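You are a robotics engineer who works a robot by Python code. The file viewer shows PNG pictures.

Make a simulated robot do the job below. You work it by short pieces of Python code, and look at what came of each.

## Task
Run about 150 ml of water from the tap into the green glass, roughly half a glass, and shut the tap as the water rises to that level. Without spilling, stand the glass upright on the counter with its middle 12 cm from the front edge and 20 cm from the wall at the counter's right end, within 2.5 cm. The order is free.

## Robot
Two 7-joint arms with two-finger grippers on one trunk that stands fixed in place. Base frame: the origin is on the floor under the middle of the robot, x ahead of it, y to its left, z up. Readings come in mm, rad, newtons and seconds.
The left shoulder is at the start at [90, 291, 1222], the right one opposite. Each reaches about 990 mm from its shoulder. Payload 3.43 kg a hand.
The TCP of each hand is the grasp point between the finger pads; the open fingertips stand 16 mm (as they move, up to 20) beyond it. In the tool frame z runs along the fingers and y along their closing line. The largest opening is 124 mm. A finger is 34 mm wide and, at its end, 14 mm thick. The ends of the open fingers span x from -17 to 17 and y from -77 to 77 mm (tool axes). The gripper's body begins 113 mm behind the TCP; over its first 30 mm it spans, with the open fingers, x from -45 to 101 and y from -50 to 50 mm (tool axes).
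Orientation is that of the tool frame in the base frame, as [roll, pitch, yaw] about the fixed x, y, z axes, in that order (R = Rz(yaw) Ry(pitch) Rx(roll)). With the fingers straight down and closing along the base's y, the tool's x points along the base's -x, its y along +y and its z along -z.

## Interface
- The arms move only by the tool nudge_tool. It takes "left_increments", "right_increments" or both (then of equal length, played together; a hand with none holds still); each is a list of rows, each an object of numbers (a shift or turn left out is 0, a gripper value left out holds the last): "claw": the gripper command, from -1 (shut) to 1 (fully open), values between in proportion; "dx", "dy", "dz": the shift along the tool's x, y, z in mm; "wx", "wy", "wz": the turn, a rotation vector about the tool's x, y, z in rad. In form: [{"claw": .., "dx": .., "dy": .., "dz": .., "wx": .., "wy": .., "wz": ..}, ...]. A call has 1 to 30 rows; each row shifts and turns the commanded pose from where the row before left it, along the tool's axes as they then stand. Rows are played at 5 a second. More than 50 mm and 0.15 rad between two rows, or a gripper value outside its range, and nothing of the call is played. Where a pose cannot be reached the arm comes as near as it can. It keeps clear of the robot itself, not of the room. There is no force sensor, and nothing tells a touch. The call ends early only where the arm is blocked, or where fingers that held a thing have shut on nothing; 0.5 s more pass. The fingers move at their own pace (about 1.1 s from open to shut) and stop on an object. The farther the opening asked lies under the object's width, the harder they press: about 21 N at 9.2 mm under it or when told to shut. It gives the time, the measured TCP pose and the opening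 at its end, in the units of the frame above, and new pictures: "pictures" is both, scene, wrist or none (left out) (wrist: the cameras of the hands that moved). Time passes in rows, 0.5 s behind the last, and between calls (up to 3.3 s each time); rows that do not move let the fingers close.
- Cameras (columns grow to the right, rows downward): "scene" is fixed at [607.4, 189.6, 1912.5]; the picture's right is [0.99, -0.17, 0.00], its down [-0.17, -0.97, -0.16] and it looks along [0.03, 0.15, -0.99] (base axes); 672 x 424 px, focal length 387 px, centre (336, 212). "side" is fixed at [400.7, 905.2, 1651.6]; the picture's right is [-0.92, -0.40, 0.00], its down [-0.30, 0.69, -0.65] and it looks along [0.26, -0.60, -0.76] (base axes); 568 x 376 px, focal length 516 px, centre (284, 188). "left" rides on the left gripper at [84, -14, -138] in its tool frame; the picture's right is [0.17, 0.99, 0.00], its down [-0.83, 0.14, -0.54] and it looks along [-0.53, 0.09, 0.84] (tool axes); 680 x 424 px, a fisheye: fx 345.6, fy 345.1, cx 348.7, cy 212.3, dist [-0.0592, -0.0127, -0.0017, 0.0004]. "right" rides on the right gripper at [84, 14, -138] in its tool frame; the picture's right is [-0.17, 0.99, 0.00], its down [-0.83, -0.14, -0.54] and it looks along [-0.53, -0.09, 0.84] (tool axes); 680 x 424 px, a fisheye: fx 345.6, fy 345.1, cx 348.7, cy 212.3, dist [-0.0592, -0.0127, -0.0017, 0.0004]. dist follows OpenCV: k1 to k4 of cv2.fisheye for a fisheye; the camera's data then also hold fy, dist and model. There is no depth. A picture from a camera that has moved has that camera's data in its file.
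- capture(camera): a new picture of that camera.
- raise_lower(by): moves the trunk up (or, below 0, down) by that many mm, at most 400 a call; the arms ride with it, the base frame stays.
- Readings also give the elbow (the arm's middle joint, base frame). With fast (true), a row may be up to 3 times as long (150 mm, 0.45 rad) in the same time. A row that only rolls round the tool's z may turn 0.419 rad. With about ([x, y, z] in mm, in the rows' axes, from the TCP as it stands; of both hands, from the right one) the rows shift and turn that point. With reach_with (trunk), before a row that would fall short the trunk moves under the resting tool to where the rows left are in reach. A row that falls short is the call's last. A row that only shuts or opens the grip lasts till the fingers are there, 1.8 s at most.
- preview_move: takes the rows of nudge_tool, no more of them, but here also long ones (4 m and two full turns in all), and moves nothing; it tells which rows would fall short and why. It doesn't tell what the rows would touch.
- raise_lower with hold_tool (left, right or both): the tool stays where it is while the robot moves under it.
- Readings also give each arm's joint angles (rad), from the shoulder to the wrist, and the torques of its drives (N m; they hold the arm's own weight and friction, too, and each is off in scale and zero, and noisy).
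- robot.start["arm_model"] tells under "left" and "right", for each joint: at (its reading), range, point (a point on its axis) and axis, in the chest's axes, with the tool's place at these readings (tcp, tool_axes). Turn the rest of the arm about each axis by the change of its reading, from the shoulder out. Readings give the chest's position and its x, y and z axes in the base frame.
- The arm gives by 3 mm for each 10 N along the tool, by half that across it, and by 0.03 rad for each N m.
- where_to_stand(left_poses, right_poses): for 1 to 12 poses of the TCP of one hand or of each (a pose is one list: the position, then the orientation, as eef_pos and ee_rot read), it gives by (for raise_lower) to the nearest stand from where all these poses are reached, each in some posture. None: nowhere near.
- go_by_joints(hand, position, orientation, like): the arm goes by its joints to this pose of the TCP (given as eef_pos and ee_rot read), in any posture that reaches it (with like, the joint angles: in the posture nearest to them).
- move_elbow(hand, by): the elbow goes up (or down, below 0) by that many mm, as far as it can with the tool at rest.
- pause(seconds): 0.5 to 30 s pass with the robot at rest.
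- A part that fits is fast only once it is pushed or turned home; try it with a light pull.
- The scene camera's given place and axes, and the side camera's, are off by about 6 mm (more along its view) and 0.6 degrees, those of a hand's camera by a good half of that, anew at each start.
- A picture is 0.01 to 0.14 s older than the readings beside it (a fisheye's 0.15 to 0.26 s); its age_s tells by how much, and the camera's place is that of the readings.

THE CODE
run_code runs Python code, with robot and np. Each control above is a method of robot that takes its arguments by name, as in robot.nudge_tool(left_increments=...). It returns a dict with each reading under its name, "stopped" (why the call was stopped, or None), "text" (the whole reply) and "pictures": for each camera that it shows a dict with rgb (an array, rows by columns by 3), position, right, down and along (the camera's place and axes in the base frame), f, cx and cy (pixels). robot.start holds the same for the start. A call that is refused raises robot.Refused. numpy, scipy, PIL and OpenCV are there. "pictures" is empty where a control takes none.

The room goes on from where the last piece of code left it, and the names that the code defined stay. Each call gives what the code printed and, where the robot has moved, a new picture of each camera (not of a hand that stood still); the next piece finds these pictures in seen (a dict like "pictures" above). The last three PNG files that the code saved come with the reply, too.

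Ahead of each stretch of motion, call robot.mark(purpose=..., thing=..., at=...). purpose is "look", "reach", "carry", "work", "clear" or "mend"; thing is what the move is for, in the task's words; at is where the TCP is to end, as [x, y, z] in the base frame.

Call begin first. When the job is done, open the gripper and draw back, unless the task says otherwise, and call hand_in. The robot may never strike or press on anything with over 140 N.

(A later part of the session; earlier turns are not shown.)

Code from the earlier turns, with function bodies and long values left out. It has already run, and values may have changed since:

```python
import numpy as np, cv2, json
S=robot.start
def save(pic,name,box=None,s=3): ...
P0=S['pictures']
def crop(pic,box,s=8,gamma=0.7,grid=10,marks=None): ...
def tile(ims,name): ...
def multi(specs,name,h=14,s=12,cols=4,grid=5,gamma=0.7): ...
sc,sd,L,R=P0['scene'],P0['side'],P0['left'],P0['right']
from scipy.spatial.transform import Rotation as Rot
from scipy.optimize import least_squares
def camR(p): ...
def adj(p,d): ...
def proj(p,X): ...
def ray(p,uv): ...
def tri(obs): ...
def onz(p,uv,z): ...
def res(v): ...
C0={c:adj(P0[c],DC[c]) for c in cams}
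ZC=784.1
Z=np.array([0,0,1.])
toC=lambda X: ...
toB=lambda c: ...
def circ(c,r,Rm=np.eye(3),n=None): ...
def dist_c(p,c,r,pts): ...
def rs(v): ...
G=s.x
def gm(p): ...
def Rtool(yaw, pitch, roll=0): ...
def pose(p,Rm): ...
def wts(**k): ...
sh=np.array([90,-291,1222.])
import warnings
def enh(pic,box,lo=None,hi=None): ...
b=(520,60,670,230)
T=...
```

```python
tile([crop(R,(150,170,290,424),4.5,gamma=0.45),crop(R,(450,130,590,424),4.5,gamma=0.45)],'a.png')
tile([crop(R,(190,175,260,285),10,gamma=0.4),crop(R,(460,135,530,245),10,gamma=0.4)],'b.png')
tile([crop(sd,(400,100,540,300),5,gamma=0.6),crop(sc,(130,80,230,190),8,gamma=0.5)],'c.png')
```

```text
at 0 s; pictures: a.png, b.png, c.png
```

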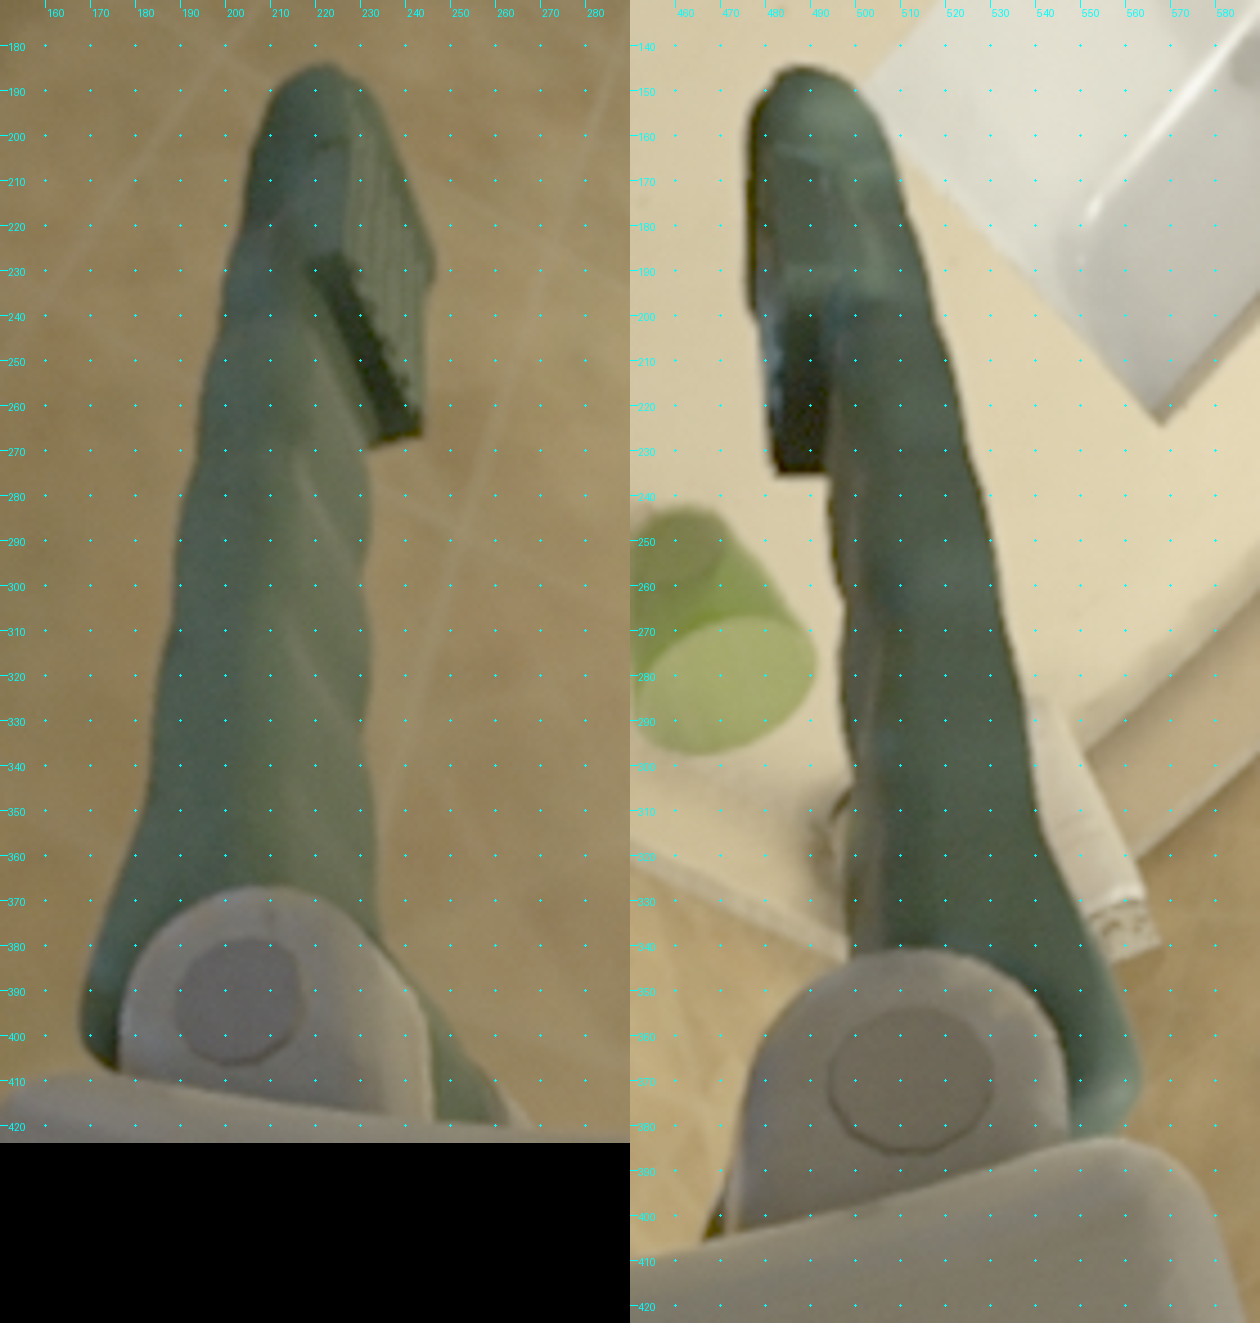

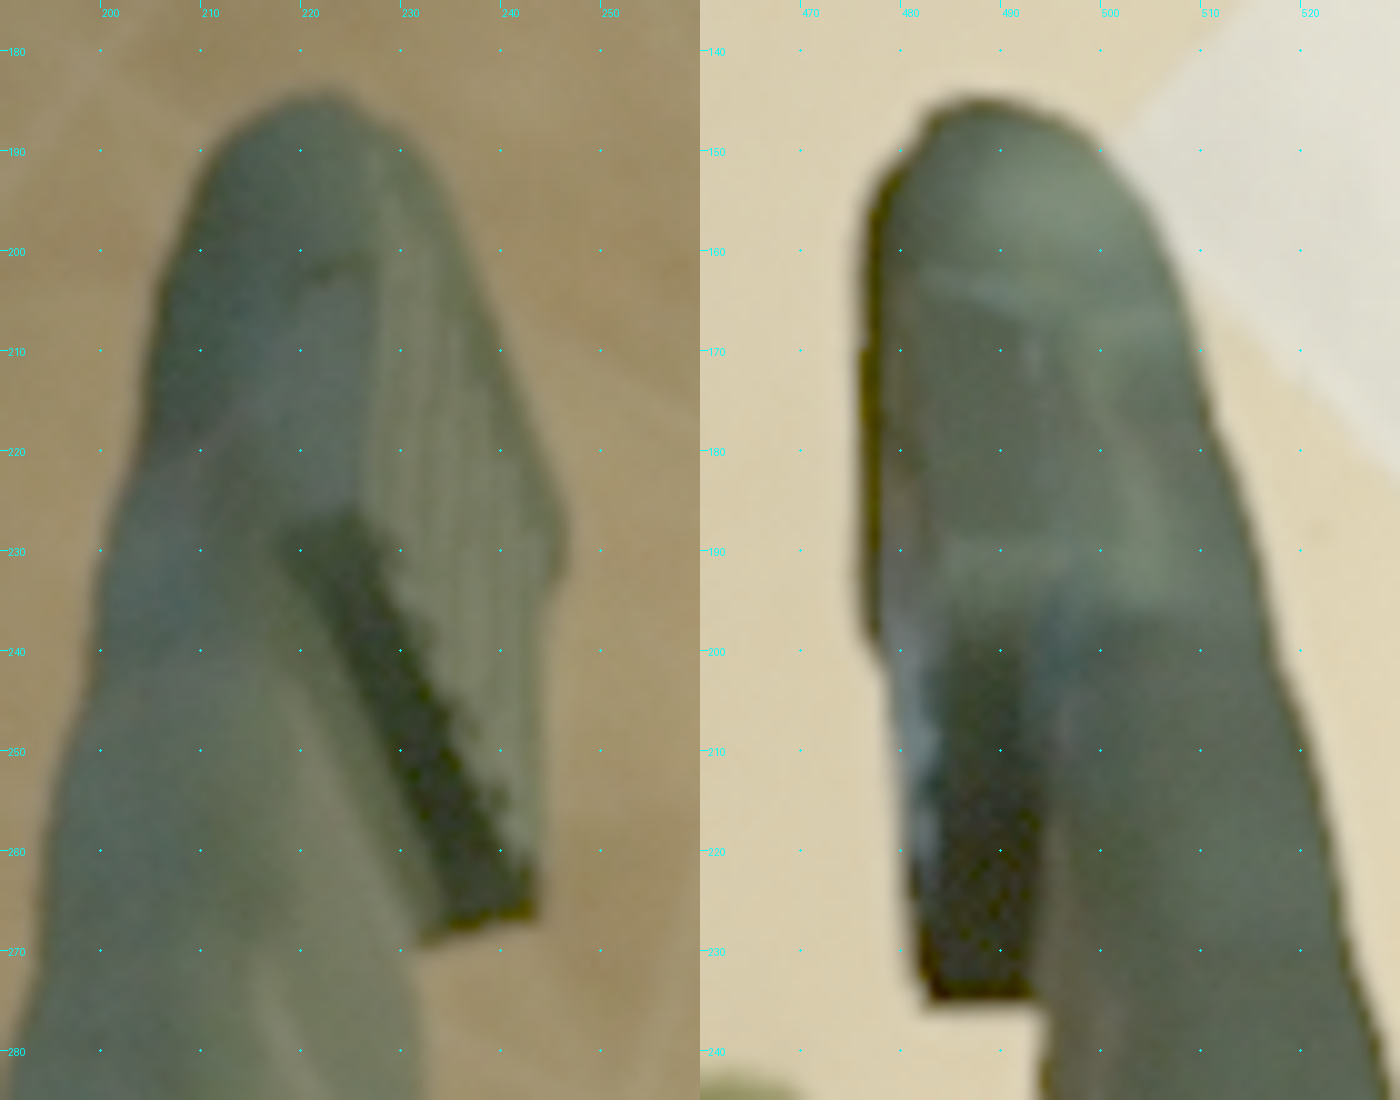

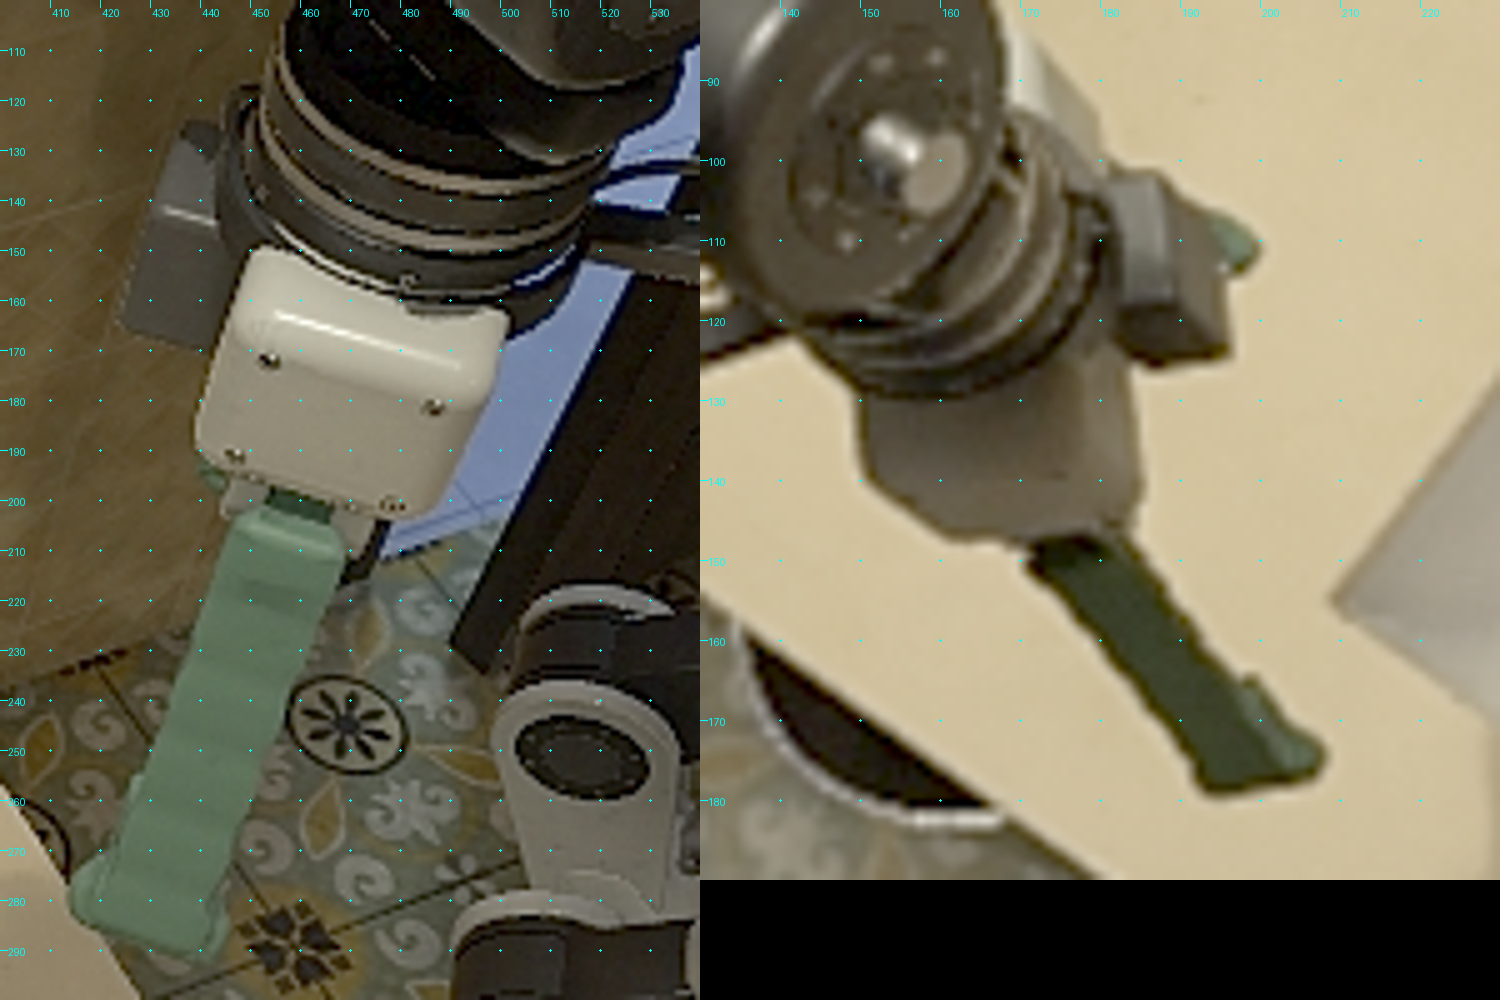

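```python
def Rof(r,h='left'): return Rot.from_euler('xyz',r[h+'_ee_rot']).as_matrix()
def pof(r,h='left'): return np.array(r[h+'_eef_pos'],float)
def intool(p,pos,Rm):
    q=dict(p);q['position']=(np.array(p['position'])-pos)@Rm
    for k in('right','down','along'):q[k]=np.array(p[k])@Rm
    return q
def fromtool(p,pos,Rm):
    q=dict(p);q['position']=Rm@np.array(p['position'])+pos
    for k in('right','down','along'):q[k]=Rm@np.array(p[k])
    return q
RT=intool(C0['right'],pof(S,'right'),Rof(S,'right'));LT=intool(C0['left'],pof(S),Rof(S))
print(LT['position'],RT['position'],intool(P0['left'],pof(S),Rof(S))['position'])
def symtri(p,a,b):
    o1,d1=ray(p,a);o2,d2=ray(p,b);m=np.array([1,-1,1]);o1=o1*m;d1=d1*m
    A=np.zeros((3,3));bb=np.zeros(3)
    for o,d in((o1,d1),(o2,d2)):M=np.eye(3)-np.outer(d,d);A+=M;bb+=M@o
    X=np.linalg.solve(A,bb);return X,np.linalg.norm(proj(p,X)-b)
for n,a,b in [('pad rear far',(243.7,267),(482,236)),('pad rear near',(226,226),(483,190)),('pad front far',(247,228),(476,197)),('pad front near',(231,190),(477,153)),('tip',(221,184),(488,144.5)),('hinge',(203,393),(512,370.5))]:
    print(n,*symtri(RT,a,b))
def onx(p,uv,x):
    o,d=ray(p,uv);return o+d*(x-o[0])/d[0]
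for uv,x in [((243.7,267),-13),((482,236),-13),((226,226),13),((247,228),-16),((476,197),-16),((231,190),16),((477,153),16)]: print(uv,onx(RT,uv,x))
AM=S['arm_model']
def fk(q,h='left',st=S,allp=False):
    m=AM[h];Rm=np.eye(3);t=np.zeros(3);pts=[];axs=[]
    for i in range(7):
        a=np.array(m['axis'][i]);a=a/np.linalg.norm(a);p=np.array(m['point'][i])
        pts.append(Rm@p+t);axs.append(Rm@a)
        Ri=Rot.from_rotvec(a*(q[i]-m['at'][i])).as_matrix()
        t=t+Rm@(p-Ri@p);Rm=Rm@Ri
    Cr=np.array(st['chest axes']).T;cp=np.array(st['chest position'])
    P=Cr@(Rm@np.array(m['tcp'])+t)+cp;RR=Cr@Rm@np.array(m['tool_axes']).T
    if allp: return P,RR,np.array(pts)@Cr.T+cp,np.array(axs)@Cr.T
    return P,RR
P,RR,pts,axs=fk(S['left_joint angles'],allp=True);print(P,RR,pts)
```

```text
[  81.43  -15.25 -138.24] [  84.45   13.22 -136.1 ] [  83.73  -16.07 -138.73]
pad rear far [-24.86  63.2   -2.83] 0.6124297326435938
pad rear near [ 5.38 60.43 -7.66] 0.6541385262416949
pad front far [-26.99  72.75  38.43] 0.17519481665103687
pad front near [ 5.05 70.85 32.19] 0.9634869406061504
tip [ 4.6  82.07 43.9 ] 0.5705557696824323
hinge [  6.06  42.11 -97.15] 0.27815778460543134
(243.7, 267) [-13.   -54.75 -17.73]
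(482, 236) [-13.    57.88 -16.85]
(226, 226) [ 13.   -53.12 -20.54]
(247, 228) [-16.   -64.21  21.03]
(476, 197) [-16.    66.93  21.39]
(231, 190) [ 16.   -58.8    7.91]
(477, 153) [16.   63.23 10.08]
[ 363.88  493.4  1153.01] [[-1.  0.  0.]
 [ 0.  1.  0.]
 [-0.  0. -1.]] [[  89.84  216.5  1220.07]
 [  89.84  291.4  1220.07]
 [  80.97  383.38 1289.24]
 [  90.31  593.21 1460.9 ]
 [ 328.47  452.2  1457.51]
 [ 363.39  493.18 1398.01]
 [ 363.5   493.2  1343.01]]
at 0 s; pictures: none, as the robot has not moved
```

```python
from scipy.interpolate import CubicSpline
from scipy.spatial.transform import Slerp
def Rh(yaw,pitch): return Rtool(yaw,pitch,180)   # camera on the near/under side, as at the start
print(Rh(0,90))
CMD={'p':pof(S),'R':Rof(S),'claw':1.0}
def rows_from(poses,claws=None,p0=None,R0=None):
    p=CMD['p'] if p0 is None else p0;Rm=CMD['R'] if R0 is None else R0;rows=[]
    for i,(q,Q) in enumerate(poses):
        d=Rm.T@(q-p);w=Rot.from_matrix(Rm.T@Q).as_rotvec()
        r=dict(zip(['dx','dy','dz','wx','wy','wz'],map(float,list(d)+list(w))))
        if claws is not None and claws[i] is not None:r['claw']=float(claws[i])
        rows.append(r);p,Rm=q,Q
    return rows
def path(wps,step=40,rstep=0.12,blend=40,n=None,ramp=0.3,p0=None,R0=None):
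    P=[CMD['p'] if p0 is None else p0]+[np.array(w[0],float) for w in wps]
    Q=Rot.from_matrix([CMD['R'] if R0 is None else R0]+[w[1] for w in wps])
    seg=[max(np.linalg.norm(P[i+1]-P[i]),(Q[i].inv()*Q[i+1]).magnitude()*step/rstep,1e-3) for i in range(len(P)-1)]
    s=np.r_[0,np.cumsum(seg)];Ltot=s[-1];P=np.array(P);sl=Slerp(s,Q)
    if n is None:n=int(np.ceil(Ltot/step/(1-ramp)))
    t=np.linspace(0,1,2001);vel=np.clip(np.minimum(t,1-t)/ramp,0,1);vel=0.5-0.5*np.cos(np.pi*vel)
    c=np.cumsum(vel);c=(c-c[0])/(c[-1]-c[0]);out=[]
    for k in range(1,n+1):
        x=np.interp(k/n,t,c)*Ltot;b=min(blend,x,Ltot-x)
        xs=np.clip(x+np.linspace(-b,b,21),0,Ltot)
        out.append((np.array([np.interp(xs,s,P[:,j]).mean() for j in range(3)]),sl(xs).mean().as_matrix()))
    return out
GH=68
pg=np.array([G[0],G[1],ZC+GH]);Rg=Rh(-5,60)
pre=pg-Rg[:,2]*105
Rb=Rh(40,60);pb=toB([-544,353,-142+GH])
Rl=Rh(45.25,78);pl=toB([-543,405,168])
pe=toB([-200,120,GH])
route=[(pre,Rg),(pg,Rg),(pg+[0,0,50],Rg),(toB([-520,300,GH+40]),Rb),(pb,Rb),(pb-Rb[:,2]*120,Rb),(toB([-543,320,210]),Rl),(pl,Rl),(toB([-543,320,210]),Rl),(pb,Rb),(toB([-520,300,GH+40]),Rb),(pe,Rg)]
r=robot.preview_move(left_increments=rows_from(route));print(r['text']);print(r.keys())
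print(wts(left_poses=[pose(*x) for x in route]))
b=(0,0,170,110);crop(sc,b,8,gamma=0.7).save('a.png')
print(toC(onz(C0['scene'],(80,38),ZC)),toC(onz(C0['scene'],(105,5),ZC)),toC(onz(C0['left'],(637,72),ZC)))
```

```text
[[-1. -0.  0.]
 [-0.  1.  0.]
 [-0. -0. -1.]]
left hand would fall short: row 1, 2, 3, 4, 12 (row 1: joint 2 at its end (1 is at the shoulder); short by 63.0 mm and 0.07 rad; another posture of the arm reaches the last pose; with reach_with the robot looks for a place from which the rows are in reach)
dict_keys(['stopped', 'text', 'left hand would fall short', 'pictures'])
-100.0
[-1353.92   203.28    -0.  ] [-1363.01   337.25    -0.  ] [-1196.28   387.55     0.  ]
at 0 s; pictures: scene, side, a.png
```

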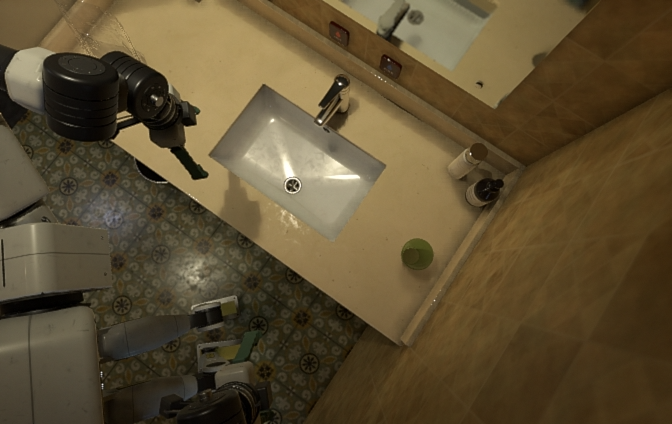

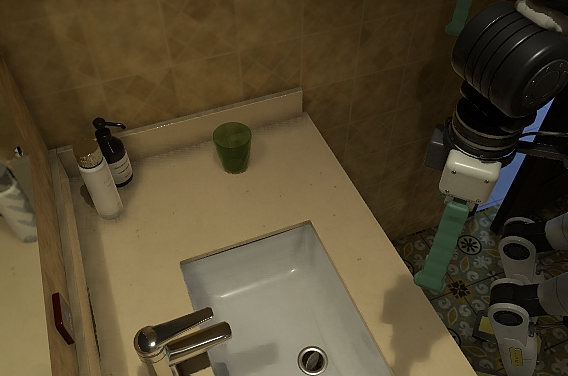

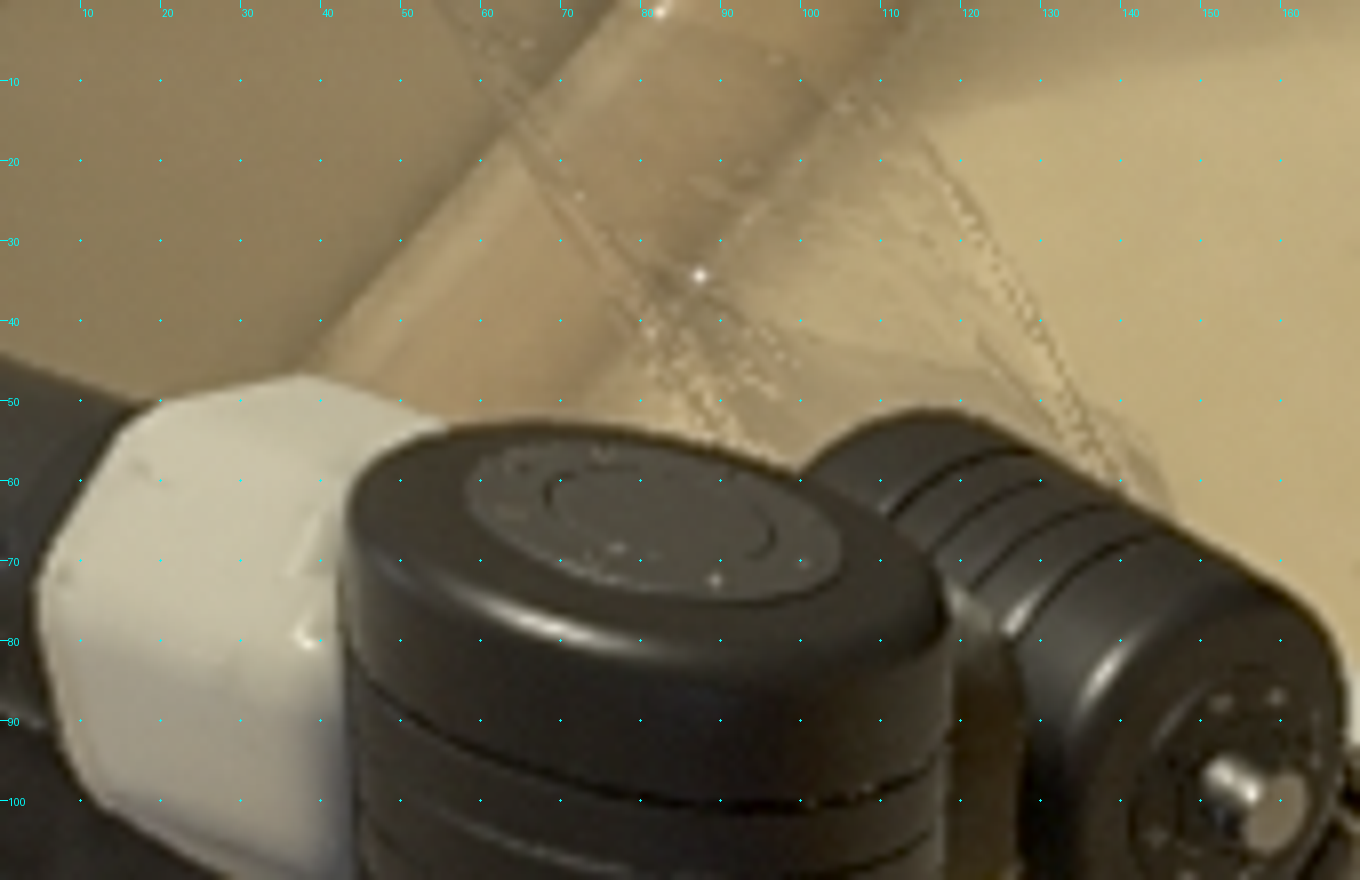

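```python
rng=np.array(AM['left']['range'])
def ik(p,Rm,q0,st=S,w=0.02,qn=None):
    qn=q0 if qn is None else qn
    def f(q):
        P,RR=fk(q,st=st)
        return np.r_[(P-p)/10,Rot.from_matrix(RR.T@Rm).as_rotvec()*30,w*(q-qn)]
    s=least_squares(f,np.clip(q0,rng[:,0]+.03,rng[:,1]-.03),bounds=(rng[:,0]+.02,rng[:,1]-.02))
    return s.x,np.linalg.norm(s.fun[:6])*10
qn=np.array([1.2,0.5,0,1.2,0,0,2.5])
for i,(p,Rm) in enumerate(route):
    print(i,toC(p),'by',wts(left_poses=[pose(p,Rm)]))
    for q7 in (2.5,-2.5):
        qn[6]=q7
        q,e=ik(p,Rm,qn.copy());pts=fk(q,allp=True)[2]
        print('   ',q,round(e,1),'elb',pts[3],toC(pts[3]))
for uv in [(120,62),(100,45),(145,60)]:print(toC(onz(C0['scene'],uv,ZC)))
for uv in [(637,72),(540,8),(590,35)]:print(toC(onz(C0['left'],uv,ZC)))
```

```text
0 [-157.49  195.45  158.93] by 0.0
    [ 1.92  0.44 -1.15  1.37 -1.45 -0.62  2.24] 0.0 elb [ 445.92  427.01 1157.54] [-548.92  130.61  373.44]
    [ 1.37  0.04 -0.48  1.49  0.99 -1.81 -0.59] 0.0 elb [387.42 290.81 974.02] [-494.58   -7.31  189.92]
1 [-117.13  229.02   68.  ] by -200.0
    [ 1.71  0.31 -0.95  1.05 -1.16 -0.79  1.76] 0.0 elb [ 439.79  383.63 1085.45] [-522.72   95.48  301.35]
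    [ 1.44 -0.38  0.21  1.07  1.12 -1.14 -1.23] 0.0 elb [ 387.84  154.41 1016.3 ] [-398.25 -103.88  232.2 ]
2 [-117.13  229.02  118.  ] by -100.0
    [ 1.8   0.31 -0.95  1.07 -1.3  -0.77  1.87] 0.0 elb [ 449.94  384.16 1116.05] [-515.89  103.    331.95]
    [ 1.54 -0.38  0.19  1.05  1.33 -1.18 -1.4 ] 0.0 elb [ 406.04  153.96 1046.24] [-385.    -91.39  262.14]
3 [-520.  300.  108.] by 0.0
    [ 1.98  1.16 -1.5   1.92 -1.45 -0.59  2.98] 8.0 elb [ 270.46  631.8  1195.66] [-817.7   152.52  411.56]
    [-0.28  2.46  0.19  2.01 -0.68 -0.32 -2.98] 0.0 elb [ 336.5   528.86 1398.58] [-698.32  125.9   614.48]
4 [-544.  353.  -74.] by 0.0
    [ 0.99  0.96 -0.56  1.53 -0.98 -0.92  2.15] 0.0 elb [ 212.46  596.25 1017.28] [-833.87   86.43  233.18]
    [-0.79  2.55  0.13  1.62 -0.33 -0.39 -2.98] 14.4 elb [ 409.65  503.95 1260.56] [-628.84  159.71  476.46]
5 [-549.49  293.25   29.92] by 0.0
    [ 1.32  1.14 -0.88  1.9  -1.45 -0.82  2.83] 0.0 elb [ 231.23  630.56 1101.46] [-844.69  124.02  317.36]
    [-0.45  2.5   0.07  1.98 -0.47 -0.45 -2.98] 0.0 elb [ 369.06  519.88 1357.64] [-668.88  142.45  573.54]
6 [-543.  320.  210.] by 0.0
    [ 2.71  1.05 -2.13  1.65 -1.45  0.06  2.9 ] 0.0 elb [ 278.51  612.49 1322.02] [-798.39  144.47  537.92]
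    [-0.02  2.55  0.02  1.83 -0.62  0.33 -2.98] 25.0 elb [ 291.11  506.77 1469.47] [-715.02   78.26  685.37]
7 [-543.  405.  168.] by 0.0
    [ 2.38  0.99 -1.84  1.22 -1.45 -0.03  2.57] 0.0 elb [ 320.56  597.09 1269.19] [-757.68  163.14  485.09]
    [-0.23  2.55 -0.08  1.53 -0.37  0.43 -2.98] 44.9 elb [ 337.56  509.46 1420.51] [-683.92  112.87  636.41]
8 [-543.  320.  210.] by 0.0
    [ 2.71  1.05 -2.13  1.65 -1.45  0.06  2.9 ] 0.0 elb [ 278.51  612.49 1322.02] [-798.39  144.47  537.92]
    [-0.02  2.55  0.02  1.83 -0.62  0.33 -2.98] 25.0 elb [ 291.11  506.77 1469.47] [-715.02   78.26  685.37]
9 [-544.  353.  -74.] by 0.0
    [ 0.99  0.96 -0.56  1.53 -0.98 -0.92  2.15] 0.0 elb [ 212.46  596.25 1017.28] [-833.87   86.43  233.18]
    [-0.79  2.55  0.13  1.62 -0.33 -0.39 -2.98] 14.4 elb [ 409.65  503.95 1260.56] [-628.84  159.71  476.46]
10 [-520.  300.  108.] by 0.0
    [ 1.98  1.16 -1.5   1.92 -1.45 -0.59  2.98] 8.0 elb [ 270.46  631.8  1195.66] [-817.7   152.52  411.56]
    [-0.28  2.46  0.19  2.01 -0.68 -0.32 -2.98] 0.0 elb [ 336.5   528.86 1398.58] [-698.32  125.9   614.48]
11 [-200.  120.   68.] by 0.0
    [ 1.71  0.48 -1.17  1.66 -1.45 -0.78  2.44] 0.0 elb [ 419.26  443.31 1087.78] [-579.33  123.41  303.68]
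    [ 1.1   0.11 -0.62  1.74  0.99 -1.74 -0.44] 0.0 elb [310.82 316.22 904.4 ] [-566.87  -43.19  120.3 ]
[-1197.01   212.74    -0.  ]
[-1286.12   221.14    -0.  ]
[-1136.69   262.91    -0.  ]
[-1196.28   387.55     0.  ]
[-993.13  181.11    0.  ]
[-1081.76   265.46     0.  ]
at 0 s; pictures: scene, side
```

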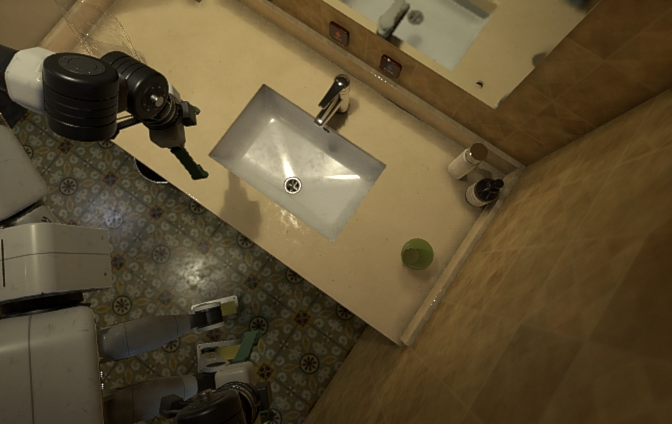

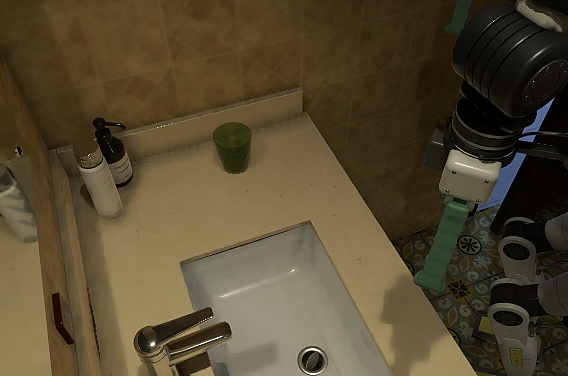

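```python
print(fk(np.array([0.56,0,0,1.57,0,0,0]),allp=True))
for i,(p,Rm) in enumerate(route[:8]+route[-1:]):
    print(i,toC(p))
    for q7 in (1.5,0.75,0):
        qn=np.array([1.2,0.5,0,1.2,0,-1,q7])
        q,e=ik(p,Rm,qn.copy());pts=fk(q,allp=True)[2]
        print('   ',q,round(e,1),'elb',pts[3],toC(pts[3]))
for pitch in (45,50,55,60,65):
    print(pitch,[(yaw,wts(left_poses=[pose(pg,Rh(yaw,pitch))]),wts(left_poses=[pose(pg,Rtool(yaw,pitch))])) for yaw in (-20,-5,10,25)])
```

```text
(array([722.06, 291.44, 802.6 ]), array([[-0., -0.,  1.],
       [-0.,  1.,  0.],
       [-1., -0., -0.]]), array([[  89.84,  216.5 , 1220.07],
       [  89.84,  291.4 , 1220.07],
       [  89.84,  291.34, 1104.65],
       [ 121.92,  291.43,  835.28],
       [ 396.82,  291.36,  802.94],
       [ 477.06,  291.39,  802.84],
       [ 532.05,  291.39,  802.81]]), array([[ 0., -1.,  0.],
       [ 1.,  0., -0.],
       [ 0.,  0.,  1.],
       [-0., -1.,  0.],
       [ 0.,  0.,  1.],
       [ 0., -1.,  0.],
       [-1., -0.,  0.]]))
0 [-157.49  195.45  158.93]
    [ 1.28 -0.15  0.06  1.55 -0.58 -1.77  0.47] 0.0 elb [366.01 237.32 955.69] [-472.12  -60.37  171.59]
    [ 1.26 -0.1  -0.05  1.57 -0.27 -1.76  0.25] 0.0 elb [362.03 249.7  949.39] [-483.67  -54.39  165.29]
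    [ 1.26 -0.06 -0.16  1.58  0.05 -1.76  0.04] 0.0 elb [362.3  261.68 948.09] [-491.91  -45.68  163.99]
1 [-117.13  229.02   68.  ]
    [ 1.38  0.05 -0.19  1.16 -0.83 -1.37  0.91] 0.0 elb [391.57 306.58 979.61] [-502.73    6.81  195.51]
    [ 1.3  -0.02 -0.13  1.24 -0.39 -1.44  0.45] 0.0 elb [372.91 278.32 957.79] [-496.08  -26.4   173.69]
    [ 1.28 -0.07 -0.14  1.26 -0.   -1.46  0.08] 0.0 elb [365.96 259.34 952.07] [-487.66  -44.77  167.97]
2 [-117.13  229.02  118.  ]
    [ 1.4  -0.03 -0.05  1.23 -0.81 -1.53  0.78] 0.0 elb [397.11 278.96 986.57] [-479.36   -8.9   202.47]
    [ 1.34 -0.06 -0.08  1.3  -0.37 -1.56  0.38] 0.0 elb [383.81 265.36 971.08] [-479.22  -27.92  186.98]
    [ 1.33 -0.08 -0.13  1.31  0.01 -1.56  0.06] 0.0 elb [379.45 256.88 967.03] [-476.35  -37.02  182.93]
3 [-520.  300.  108.]
    [ 0.86  0.23  0.32  2.02 -0.19 -1.89  0.52] 0.0 elb [228.77 388.01 873.01] [-675.68  -49.97   88.91]
    [ 0.84  0.3   0.23  2.03  0.01 -1.89  0.43] 0.0 elb [219.07 413.46 877.3 ] [-700.48  -38.73   93.2 ]
    [ 0.82  0.38  0.13  2.02  0.22 -1.89  0.35] 0.0 elb [212.65 439.24 885.18] [-723.19  -24.94  101.08]
4 [-544.  353.  -74.]
    [ 0.71  0.46  0.21  1.58 -0.67 -1.3   1.19] 0.0 elb [172.82 468.53 887.16] [-772.1   -32.18  103.06]
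    [ 0.7   0.31  0.29  1.61 -0.2  -1.35  0.63] 0.0 elb [172.26 416.81 864.31] [-736.08  -69.3    80.21]
    [ 0.73  0.22  0.29  1.61  0.21 -1.35  0.18] 0.0 elb [184.35 382.64 856.98] [-703.44  -85.06   72.88]
5 [-549.49  293.25   29.92]
    [ 0.71  0.17  0.43  1.99 -0.33 -1.69  0.59] 0.0 elb [173.48 371.34 851.69] [-703.21 -100.74   67.59]
    [ 0.67  0.24  0.32  1.99 -0.04 -1.69  0.43] 0.0 elb [161.91 392.86 854.56] [-726.57  -93.6    70.46]
    [ 0.66  0.31  0.2   1.99  0.26 -1.69  0.27] 0.0 elb [156.46 415.98 860.72] [-746.72  -81.02   76.62]
6 [-543.  320.  210.]
    [ 1.08  0.31  0.36  1.82  0.   -1.99  0.33] 97.1 elb [297.1  418.61 920.16] [-648.69   19.87  136.06]
    [ 1.08  0.31  0.36  1.82  0.   -1.99  0.33] 97.1 elb [297.1  418.62 920.16] [-648.7    19.87  136.06]
    [ 1.08  0.31  0.36  1.82  0.   -1.99  0.33] 97.1 elb [297.1  418.61 920.16] [-648.69   19.87  136.06]
7 [-543.  405.  168.]
    [ 1.29  0.4   0.33  1.43  0.   -1.99  0.29] 28.7 elb [346.22 450.51 979.15] [-636.26   77.1   195.05]
    [ 1.29  0.4   0.33  1.43  0.   -1.99  0.29] 28.7 elb [346.22 450.51 979.15] [-636.26   77.1   195.05]
    [ 1.29  0.4   0.33  1.43  0.   -1.99  0.29] 28.7 elb [346.22 450.51 979.15] [-636.26   77.1   195.05]
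8 [-200.  120.   68.]
    [ 0.98 -0.1  -0.08  1.78 -0.55 -1.7   0.54] 0.0 elb [274.55 248.67 883.7 ] [-545.07 -116.69   99.6 ]
    [ 0.97 -0.05 -0.19  1.8  -0.24 -1.69  0.34] 0.0 elb [271.73 265.6  880.45] [-558.99 -106.66   96.35]
    [ 0.98 -0.   -0.29  1.8   0.08 -1.69  0.14] 0.0 elb [274.21 281.07 880.97] [-568.12  -93.92   96.87]
45 [(-20, -100.0, -100.0), (-5, 0.0, 0.0), (10, -100.0, -100.0), (25, -100.0, -100.0)]
50 [(-20, -100.0, -100.0), (-5, -100.0, -100.0), (10, -100.0, -100.0), (25, -200.0, -200.0)]
55 [(-20, -100.0, -100.0), (-5, -100.0, -100.0), (10, -100.0, -100.0), (25, -200.0, -200.0)]
60 [(-20, -200.0, -200.0), (-5, -200.0, -200.0), (10, -200.0, -200.0), (25, -200.0, -200.0)]
65 [(-20, -200.0, -200.0), (-5, -200.0, -200.0), (10, -200.0, -200.0), (25, -200.0, -200.0)]
at 0 s; pictures: scene, side
```

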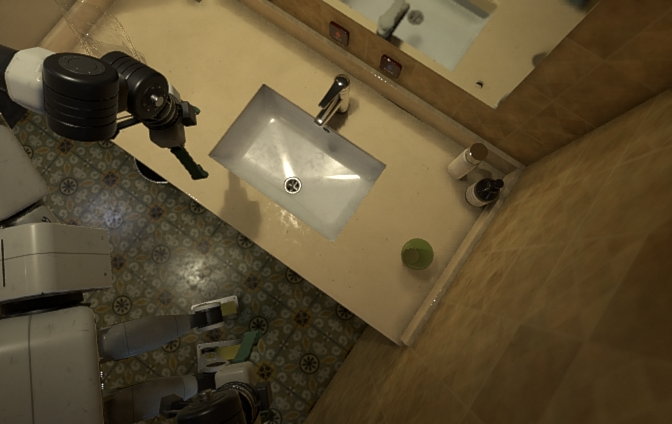

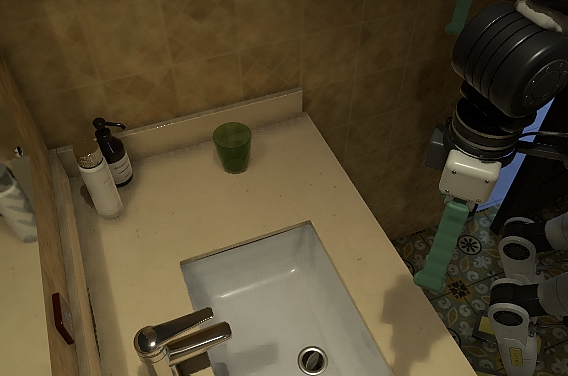

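```python
SH=np.array([89.84,291.4,1220.07])
def iks(p,Rm,sw,st=S):
    # sw: elbow swivel (deg) from straight down, toward the outside (left); unbounded joints
    W=p-Rm[:,2]*245;sh=fk(np.zeros(7),st=st,allp=True)[2][1];a=W-sh;a/=np.linalg.norm(a);dn=-Z+a*a[2];dn/=np.linalg.norm(dn);ou=np.cross(a,dn)
    def f(q):
        P,RR,pts,_=fk(q,st=st,allp=True);e=pts[3]-sh
        return np.r_[(P-p)/10,Rot.from_matrix(RR.T@Rm).as_rotvec()*30,(np.arctan2(e@ou,e@dn)-np.radians(sw))*10]
    return f
def sweep(p,Rm,sws=(0,15,30,45,60,75,90,105),st=S):
    q=ik(p,Rm,np.array([1.2,0.3,0,1.2,0,-1,0.]),st=st)[0]
    for sw in sws:
        s=least_squares(iks(p,Rm,sw,st),q);q=s.x
        m=np.minimum(q-rng[:,0],rng[:,1]-q)
        print('  ',sw,q,'margin %.2f j%d'%(m.min(),m.argmin()+1),toC(fk(q,st=st,allp=True)[2][3]).round(),round(s.cost,3))
for n,(p,Rm) in {'pick60':(pg,Rg),'over':route[3],'basin':(pb,Rb),'lev75':(pl,Rh(45.25,75)),'lev60':(pl,Rh(45.25,60)),'levV+':(pl,Rtool(40,15,90)),'levV-':(pl,Rtool(40,15,-90))}.items():
    print(n);sweep(p,Rm)
print(robot.preview_move(left_increments=rows_from(route[:2]))['text'])
```

```text
pick60
   0 [ 1.28 -0.09 -0.15  1.26  0.15 -1.46 -0.07] margin 0.31 j2 [-483.  -51.  168.] 0.0
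   15 [ 1.34  0.02 -0.15  1.19 -0.69 -1.41  0.74] margin 0.42 j2 [-500.   -6.  186.] 0.0
   30 [ 1.44  0.12 -0.3   1.11 -1.02 -1.28  1.17] margin 0.45 j5 [-507.   31.  216.] 0.0
   45 [ 1.53  0.2  -0.51  1.06 -1.14 -1.11  1.43] margin 0.33 j5 [-514.   59.  245.] 0.0
   60 [ 1.63  0.27 -0.75  1.05 -1.17 -0.93  1.63] margin 0.29 j5 [-520.   82.  277.] 0.0
   75 [ 1.75  0.32 -1.02  1.06 -1.16 -0.74  1.8 ] margin 0.31 j5 [-523.  100.  311.] 0.0
   90 [ 1.87  0.35 -1.31  1.08 -1.1  -0.55  1.97] margin 0.37 j5 [-523.  112.  349.] 0.0
   105 [ 2.01  0.35 -1.62  1.11 -1.01 -0.37  2.14] margin 0.46 j5 [-517.  117.  390.] 0.0
over
   0 [ 0.91  0.12  0.46  2.02 -0.49 -1.91  0.64] margin 0.10 j6 [-638.  -61.   89.] 0.0
   15 [ 0.83  0.33  0.19  2.03  0.09 -1.89  0.4 ] margin 0.12 j6 [-709.  -34.   96.] 0.0
   30 [ 0.84  0.56 -0.09  2.01  0.66 -1.92  0.17] margin 0.09 j6 [-762.   11.  129.] 0.0
   45 [ 0.94  0.76 -0.41  1.97  1.14 -1.99 -0.01] margin 0.01 j6 [-792.   60.  180.] 0.0
   60 [ 1.14  0.92 -0.78  1.93  1.52 -2.09 -0.11] margin -0.09 j6 [-802.  102.  239.] 0.0
   75 [ 1.43  1.02 -1.23  1.89  1.8  -2.21 -0.14] margin -0.34 j5 [-797.  133.  298.] 0.0
   90 [ 1.77  1.03 -1.71  1.86  2.03 -2.32 -0.13] margin -0.57 j5 [-780.  154.  353.] 0.0
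   105 [ 2.06  0.98 -2.15  1.83  2.23 -2.43 -0.09] margin -0.76 j5 [-753.  165.  402.] 0.0
basin
   0 [ 0.79  0.13  0.32  1.59  0.57 -1.32 -0.23] margin 0.53 j2 [-664.  -92.   73.] 0.0
   15 [ 0.71  0.28  0.29  1.61 -0.06 -1.35  0.48] margin 0.65 j6 [-726.  -76.   77.] 0.0
   30 [ 0.71  0.45  0.23  1.58 -0.64 -1.3   1.15] margin 0.70 j6 [-769.  -36.  101.] 0.0
   45 [ 0.75  0.61  0.06  1.54 -0.9  -1.2   1.57] margin 0.56 j5 [-799.    6.  134.] 0.0
   60 [ 0.81  0.77 -0.17  1.53 -0.99 -1.08  1.86] margin 0.48 j5 [-821.   43.  174.] 0.0
   75 [ 0.94  0.92 -0.46  1.53 -0.99 -0.96  2.09] margin 0.47 j5 [-833.   77.  219.] 0.0
   90 [ 1.15  1.04 -0.85  1.54 -0.94 -0.83  2.29] margin 0.52 j5 [-832.  108.  268.] 0.0
   105 [ 1.48  1.1  -1.35  1.55 -0.86 -0.71  2.48] margin 0.52 j7 [-819.  134.  319.] 0.0
lev75
   0 [ 1.29  0.35  0.42  1.51 -0.22 -2.06  0.43] margin -0.06 j6 [-623.   70.  191.] 0.0
   15 [ 1.26  0.53  0.07  1.49  0.52 -2.09 -0.01] margin -0.08 j6 [-677.   91.  204.] 0.0
   30 [ 1.35  0.71 -0.32  1.39  1.12 -2.22 -0.36] margin -0.21 j6 [-711.  120.  247.] 0.0
   45 [ 1.5   0.83 -0.71  1.27  1.5  -2.42 -0.55] margin -0.41 j6 [-729.  142.  295.] 0.0
   60 [ 1.7   0.91 -1.13  1.18  1.74 -2.65 -0.63] margin -0.64 j6 [-736.  157.  340.] 0.0
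   75 [ 1.91  0.93 -1.55  1.09  1.93 -2.89 -0.65] margin -0.88 j6 [-732.  165.  381.] 0.0
   90 [ 2.1   0.9  -1.96  1.01  2.09 -3.13 -0.62] margin -1.12 j6 [-720.  169.  416.] 0.0
   105 [ 2.24  0.83 -2.32  0.92  2.24 -3.36 -0.55] margin -1.36 j6 [-699.  170.  443.] 0.0
lev60
   0 [ 1.18  0.28  0.51  1.71 -0.6  -1.91  0.72] margin 0.10 j6 [-624.   34.  154.] 0.0
   15 [ 1.09  0.46  0.18  1.73  0.23 -1.89  0.25] margin 0.12 j6 [-690.   49.  156.] 0.0
   30 [ 1.14  0.67 -0.19  1.67  0.98 -1.96 -0.16] margin 0.04 j6 [-733.   87.  198.] 0.0
   45 [ 1.29  0.83 -0.56  1.58  1.46 -2.12 -0.39] margin -0.11 j6 [-755.  120.  252.] 0.0
   60 [ 1.5   0.94 -0.96  1.5   1.76 -2.3  -0.47] margin -0.29 j5 [-765.  142.  305.] 0.0
   75 [ 1.75  1.   -1.39  1.44  1.97 -2.48 -0.47] margin -0.50 j5 [-765.  156.  354.] 0.0
   90 [ 2.01  0.99 -1.82  1.39  2.14 -2.65 -0.43] margin -0.67 j5 [-755.  165.  399.] 0.0
   105 [ 2.22  0.94 -2.21  1.34  2.3  -2.82 -0.36] margin -0.83 j5 [-736.  169.  438.] 0.0
levV+
   0 [ 0.73  0.09  0.31  1.97  0.53 -0.81  1.31] margin 0.49 j2 [-670. -117.   65.] 0.0
   15 [ 0.67  0.29  0.14  1.97  0.66 -0.86  1.47] margin 0.55 j4 [-736.  -84.   74.] 0.0
   30 [ 0.64  0.5  -0.04  1.96  0.78 -0.92  1.64] margin 0.56 j4 [-792.  -45.  101.] 0.0
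   45 [ 0.65  0.7  -0.23  1.95  0.88 -0.99  1.82] margin 0.56 j4 [-835.   -3.  141.] 0.0
   60 [ 0.72  0.9  -0.46  1.94  0.97 -1.07  2.01] margin 0.50 j5 [-864.   38.  192.] 0.0
   75 [ 0.88  1.08 -0.78  1.94  1.01 -1.15  2.22] margin 0.45 j5 [-877.   76.  250.] 0.0
   90 [ 1.22  1.21 -1.27  1.94  1.   -1.23  2.48] margin 0.47 j5 [-875.  108.  313.] 0.0
   105 [ 1.82  1.26 -1.97  1.95  0.85 -1.3   2.84] margin 0.16 j7 [-863.  132.  380.] 0.0
levV-
   0 [ 0.73  0.09  0.31  1.97  0.53 -0.81 -1.84] margin 0.49 j2 [-670. -117.   65.] 0.0
   15 [ 0.67  0.29  0.13  1.96  0.66 -0.86 -1.67] margin 0.55 j4 [-736.  -84.   74.] 0.0
   30 [ 0.64  0.5  -0.04  1.96  0.78 -0.92 -1.5 ] margin 0.56 j4 [-792.  -45.  101.] 0.0
   45 [ 0.65  0.7  -0.23  1.95  0.88 -0.99 -1.33] margin 0.56 j4 [-835.   -3.  141.] 0.0
   60 [ 0.72  0.9  -0.46  1.94  0.97 -1.07 -1.14] margin 0.50 j5 [-864.   38.  192.] 0.0
   75 [ 0.88  1.08 -0.78  1.94  1.01 -1.15 -0.92] margin 0.45 j5 [-877.   76.  250.] 0.0
   90 [ 1.23  1.21 -1.27  1.94  1.   -1.23 -0.66] margin 0.47 j5 [-875.  108.  313.] 0.0
   105 [ 1.82  1.26 -1.97  1.95  0.85 -1.3  -0.3 ] margin 0.56 j4 [-862.  132.  380.] 0.0
left hand would fall short: row 1, 2 (row 1: joint 2 at its end (1 is at the shoulder); short by 63.0 mm and 0.07 rad; another posture of the arm reaches the last pose; with reach_with the robot looks for a place from which the rows are in reach)
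at 0 s; pictures: scene, side
```

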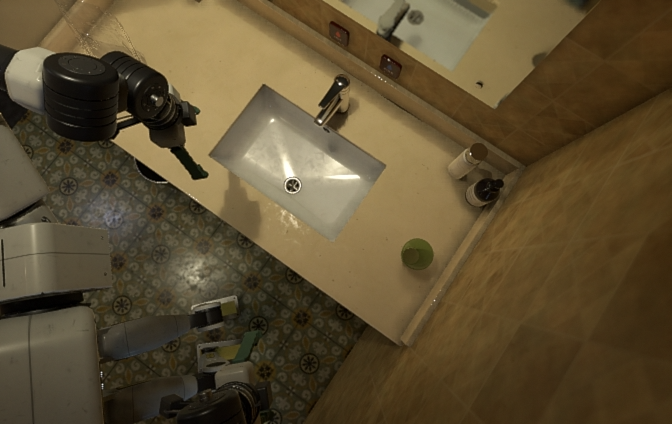

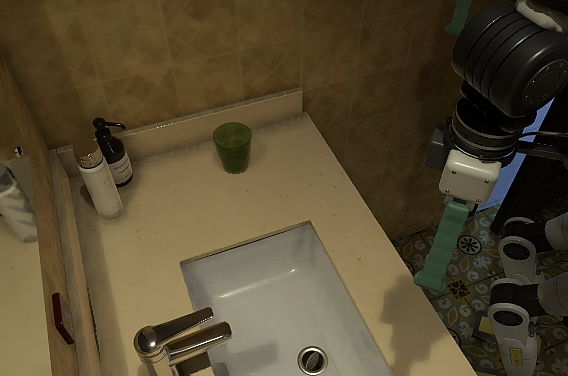

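```python
gb=toB([-544,353,-142])
for roll in (90,-90):
  for yaw in (20,32,45):
    for pitch in (12,20):
        Rm=Rtool(yaw,pitch,roll);c=fromtool(LT,toB([-543,398,165]),Rm)
        a=proj(c,circ(gb+[0,0,98],42));w=proj(c,circ(gb+[0,0,58],35))
        print(roll,yaw,pitch,toC(c['position']),'rim',a.min(0),a.max(0),'water',w.min(0),w.max(0),'base',proj(c,gb))
pr,Rr=pof(S,'right'),Rof(S,'right')
mk=lambda p,Rm:np.array([p+Rm@np.array(x) for x in [(84,14,-138),(101,0,-113),(101,0,-143),(125,0,-165),(110,0,-185),(-45,0,-113),(-62,0,-150),(0,0,0),(0,0,-245)]])
print(proj(C0['scene'],mk(pr,Rr)))
crop(sc,(140,320,290,424),9,gamma=0.5,marks=proj(C0['scene'],mk(pr,Rr))).save('a.png')
print(proj(C0['side'],mk(pof(S),Rof(S))))
crop(sd,(400,0,568,220),5,gamma=0.5,marks=proj(C0['side'],mk(pof(S),Rof(S)))).save('b.png')
```

```text
90 20 12 [-525.67  243.83  208.66] rim [599.49 165.27] [677.32 278.09] water [623.76 179.82] [680.42 263.62] base [666.98 221.74]
90 20 20 [-522.53  250.49  226.61] rim [578.35 147.14] [657.08 253.19] water [601.06 159.52] [658.88 238.48] base [643.5 197.7]
90 32 12 [-494.    250.8   208.66] rim [596.8  177.48] [674.49 289.53] water [621.33 190.69] [677.98 274.01] base [664.91 231.01]
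90 32 20 [-492.31  257.97  226.61] rim [576.43 158.71] [654.87 264.11] water [599.3  169.84] [657.   248.42] base [641.95 206.55]
90 45 12 [-462.14  265.6   208.66] rim [591.99 189.65] [669.25 300.19] water [616.94 201.45] [673.51 283.84] base [661.15 240.01]
90 45 20 [-462.11  272.96  226.61] rim [572.35 170.33] [650.27 274.45] water [595.57 180.14] [653.06 257.94] base [638.68 215.23]
-90 20 12 [-675.69  307.57  178.82] rim [  5.13 121.57] [ 80.23 239.04] water [ -0.94 127.56] [ 53.62 215.39] base [  9.09 161.7 ]
-90 20 20 [-674.29  310.53  197.95] rim [ 27.06 106.93] [104.89 215.67] water [ 22.79 111.22] [ 80.04 192.71] base [ 35.74 141.57]
-90 32 12 [-653.99  281.96  178.82] rim [ -0.09 111.11] [ 76.09 231.13] water [ -5.14 118.48] [ 49.83 207.82] base [  5.85 154.41]
-90 32 20 [-653.24  285.14  197.95] rim [22.24 96.83] [101.2  207.69] water [ 18.85 102.4 ] [ 76.63 185.14] base [ 32.72 134.39]
-90 45 12 [-625.04  259.97  178.82] rim [-3.75 97.76] [ 73.5 220. ] water [ -7.98 106.84] [ 47.46 197.45] base [  3.83 144.84]
-90 45 20 [-625.02  263.24  197.95] rim [19.12 84.21] [ 99.21 196.87] water [16.41 91.32] [ 74.77 175.1 ] base [ 31.03 125.18]
[[178.11 404.22]
 [174.61 410.4 ]
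 [165.74 418.03]
 [140.9  427.38]
 [144.66 431.47]
 [271.89 392.81]
 [279.48 398.91]
 [257.52 377.46]
 [214.09 435.63]]
[[566.6  185.42]
 [575.21 197.62]
 [588.97 177.05]
 [628.78 168.41]
 [621.7  147.68]
 [427.94 155.32]
 [419.15 124.66]
 [444.86 232.57]
 [514.91  59.68]]
at 0 s; pictures: a.png, b.png
```

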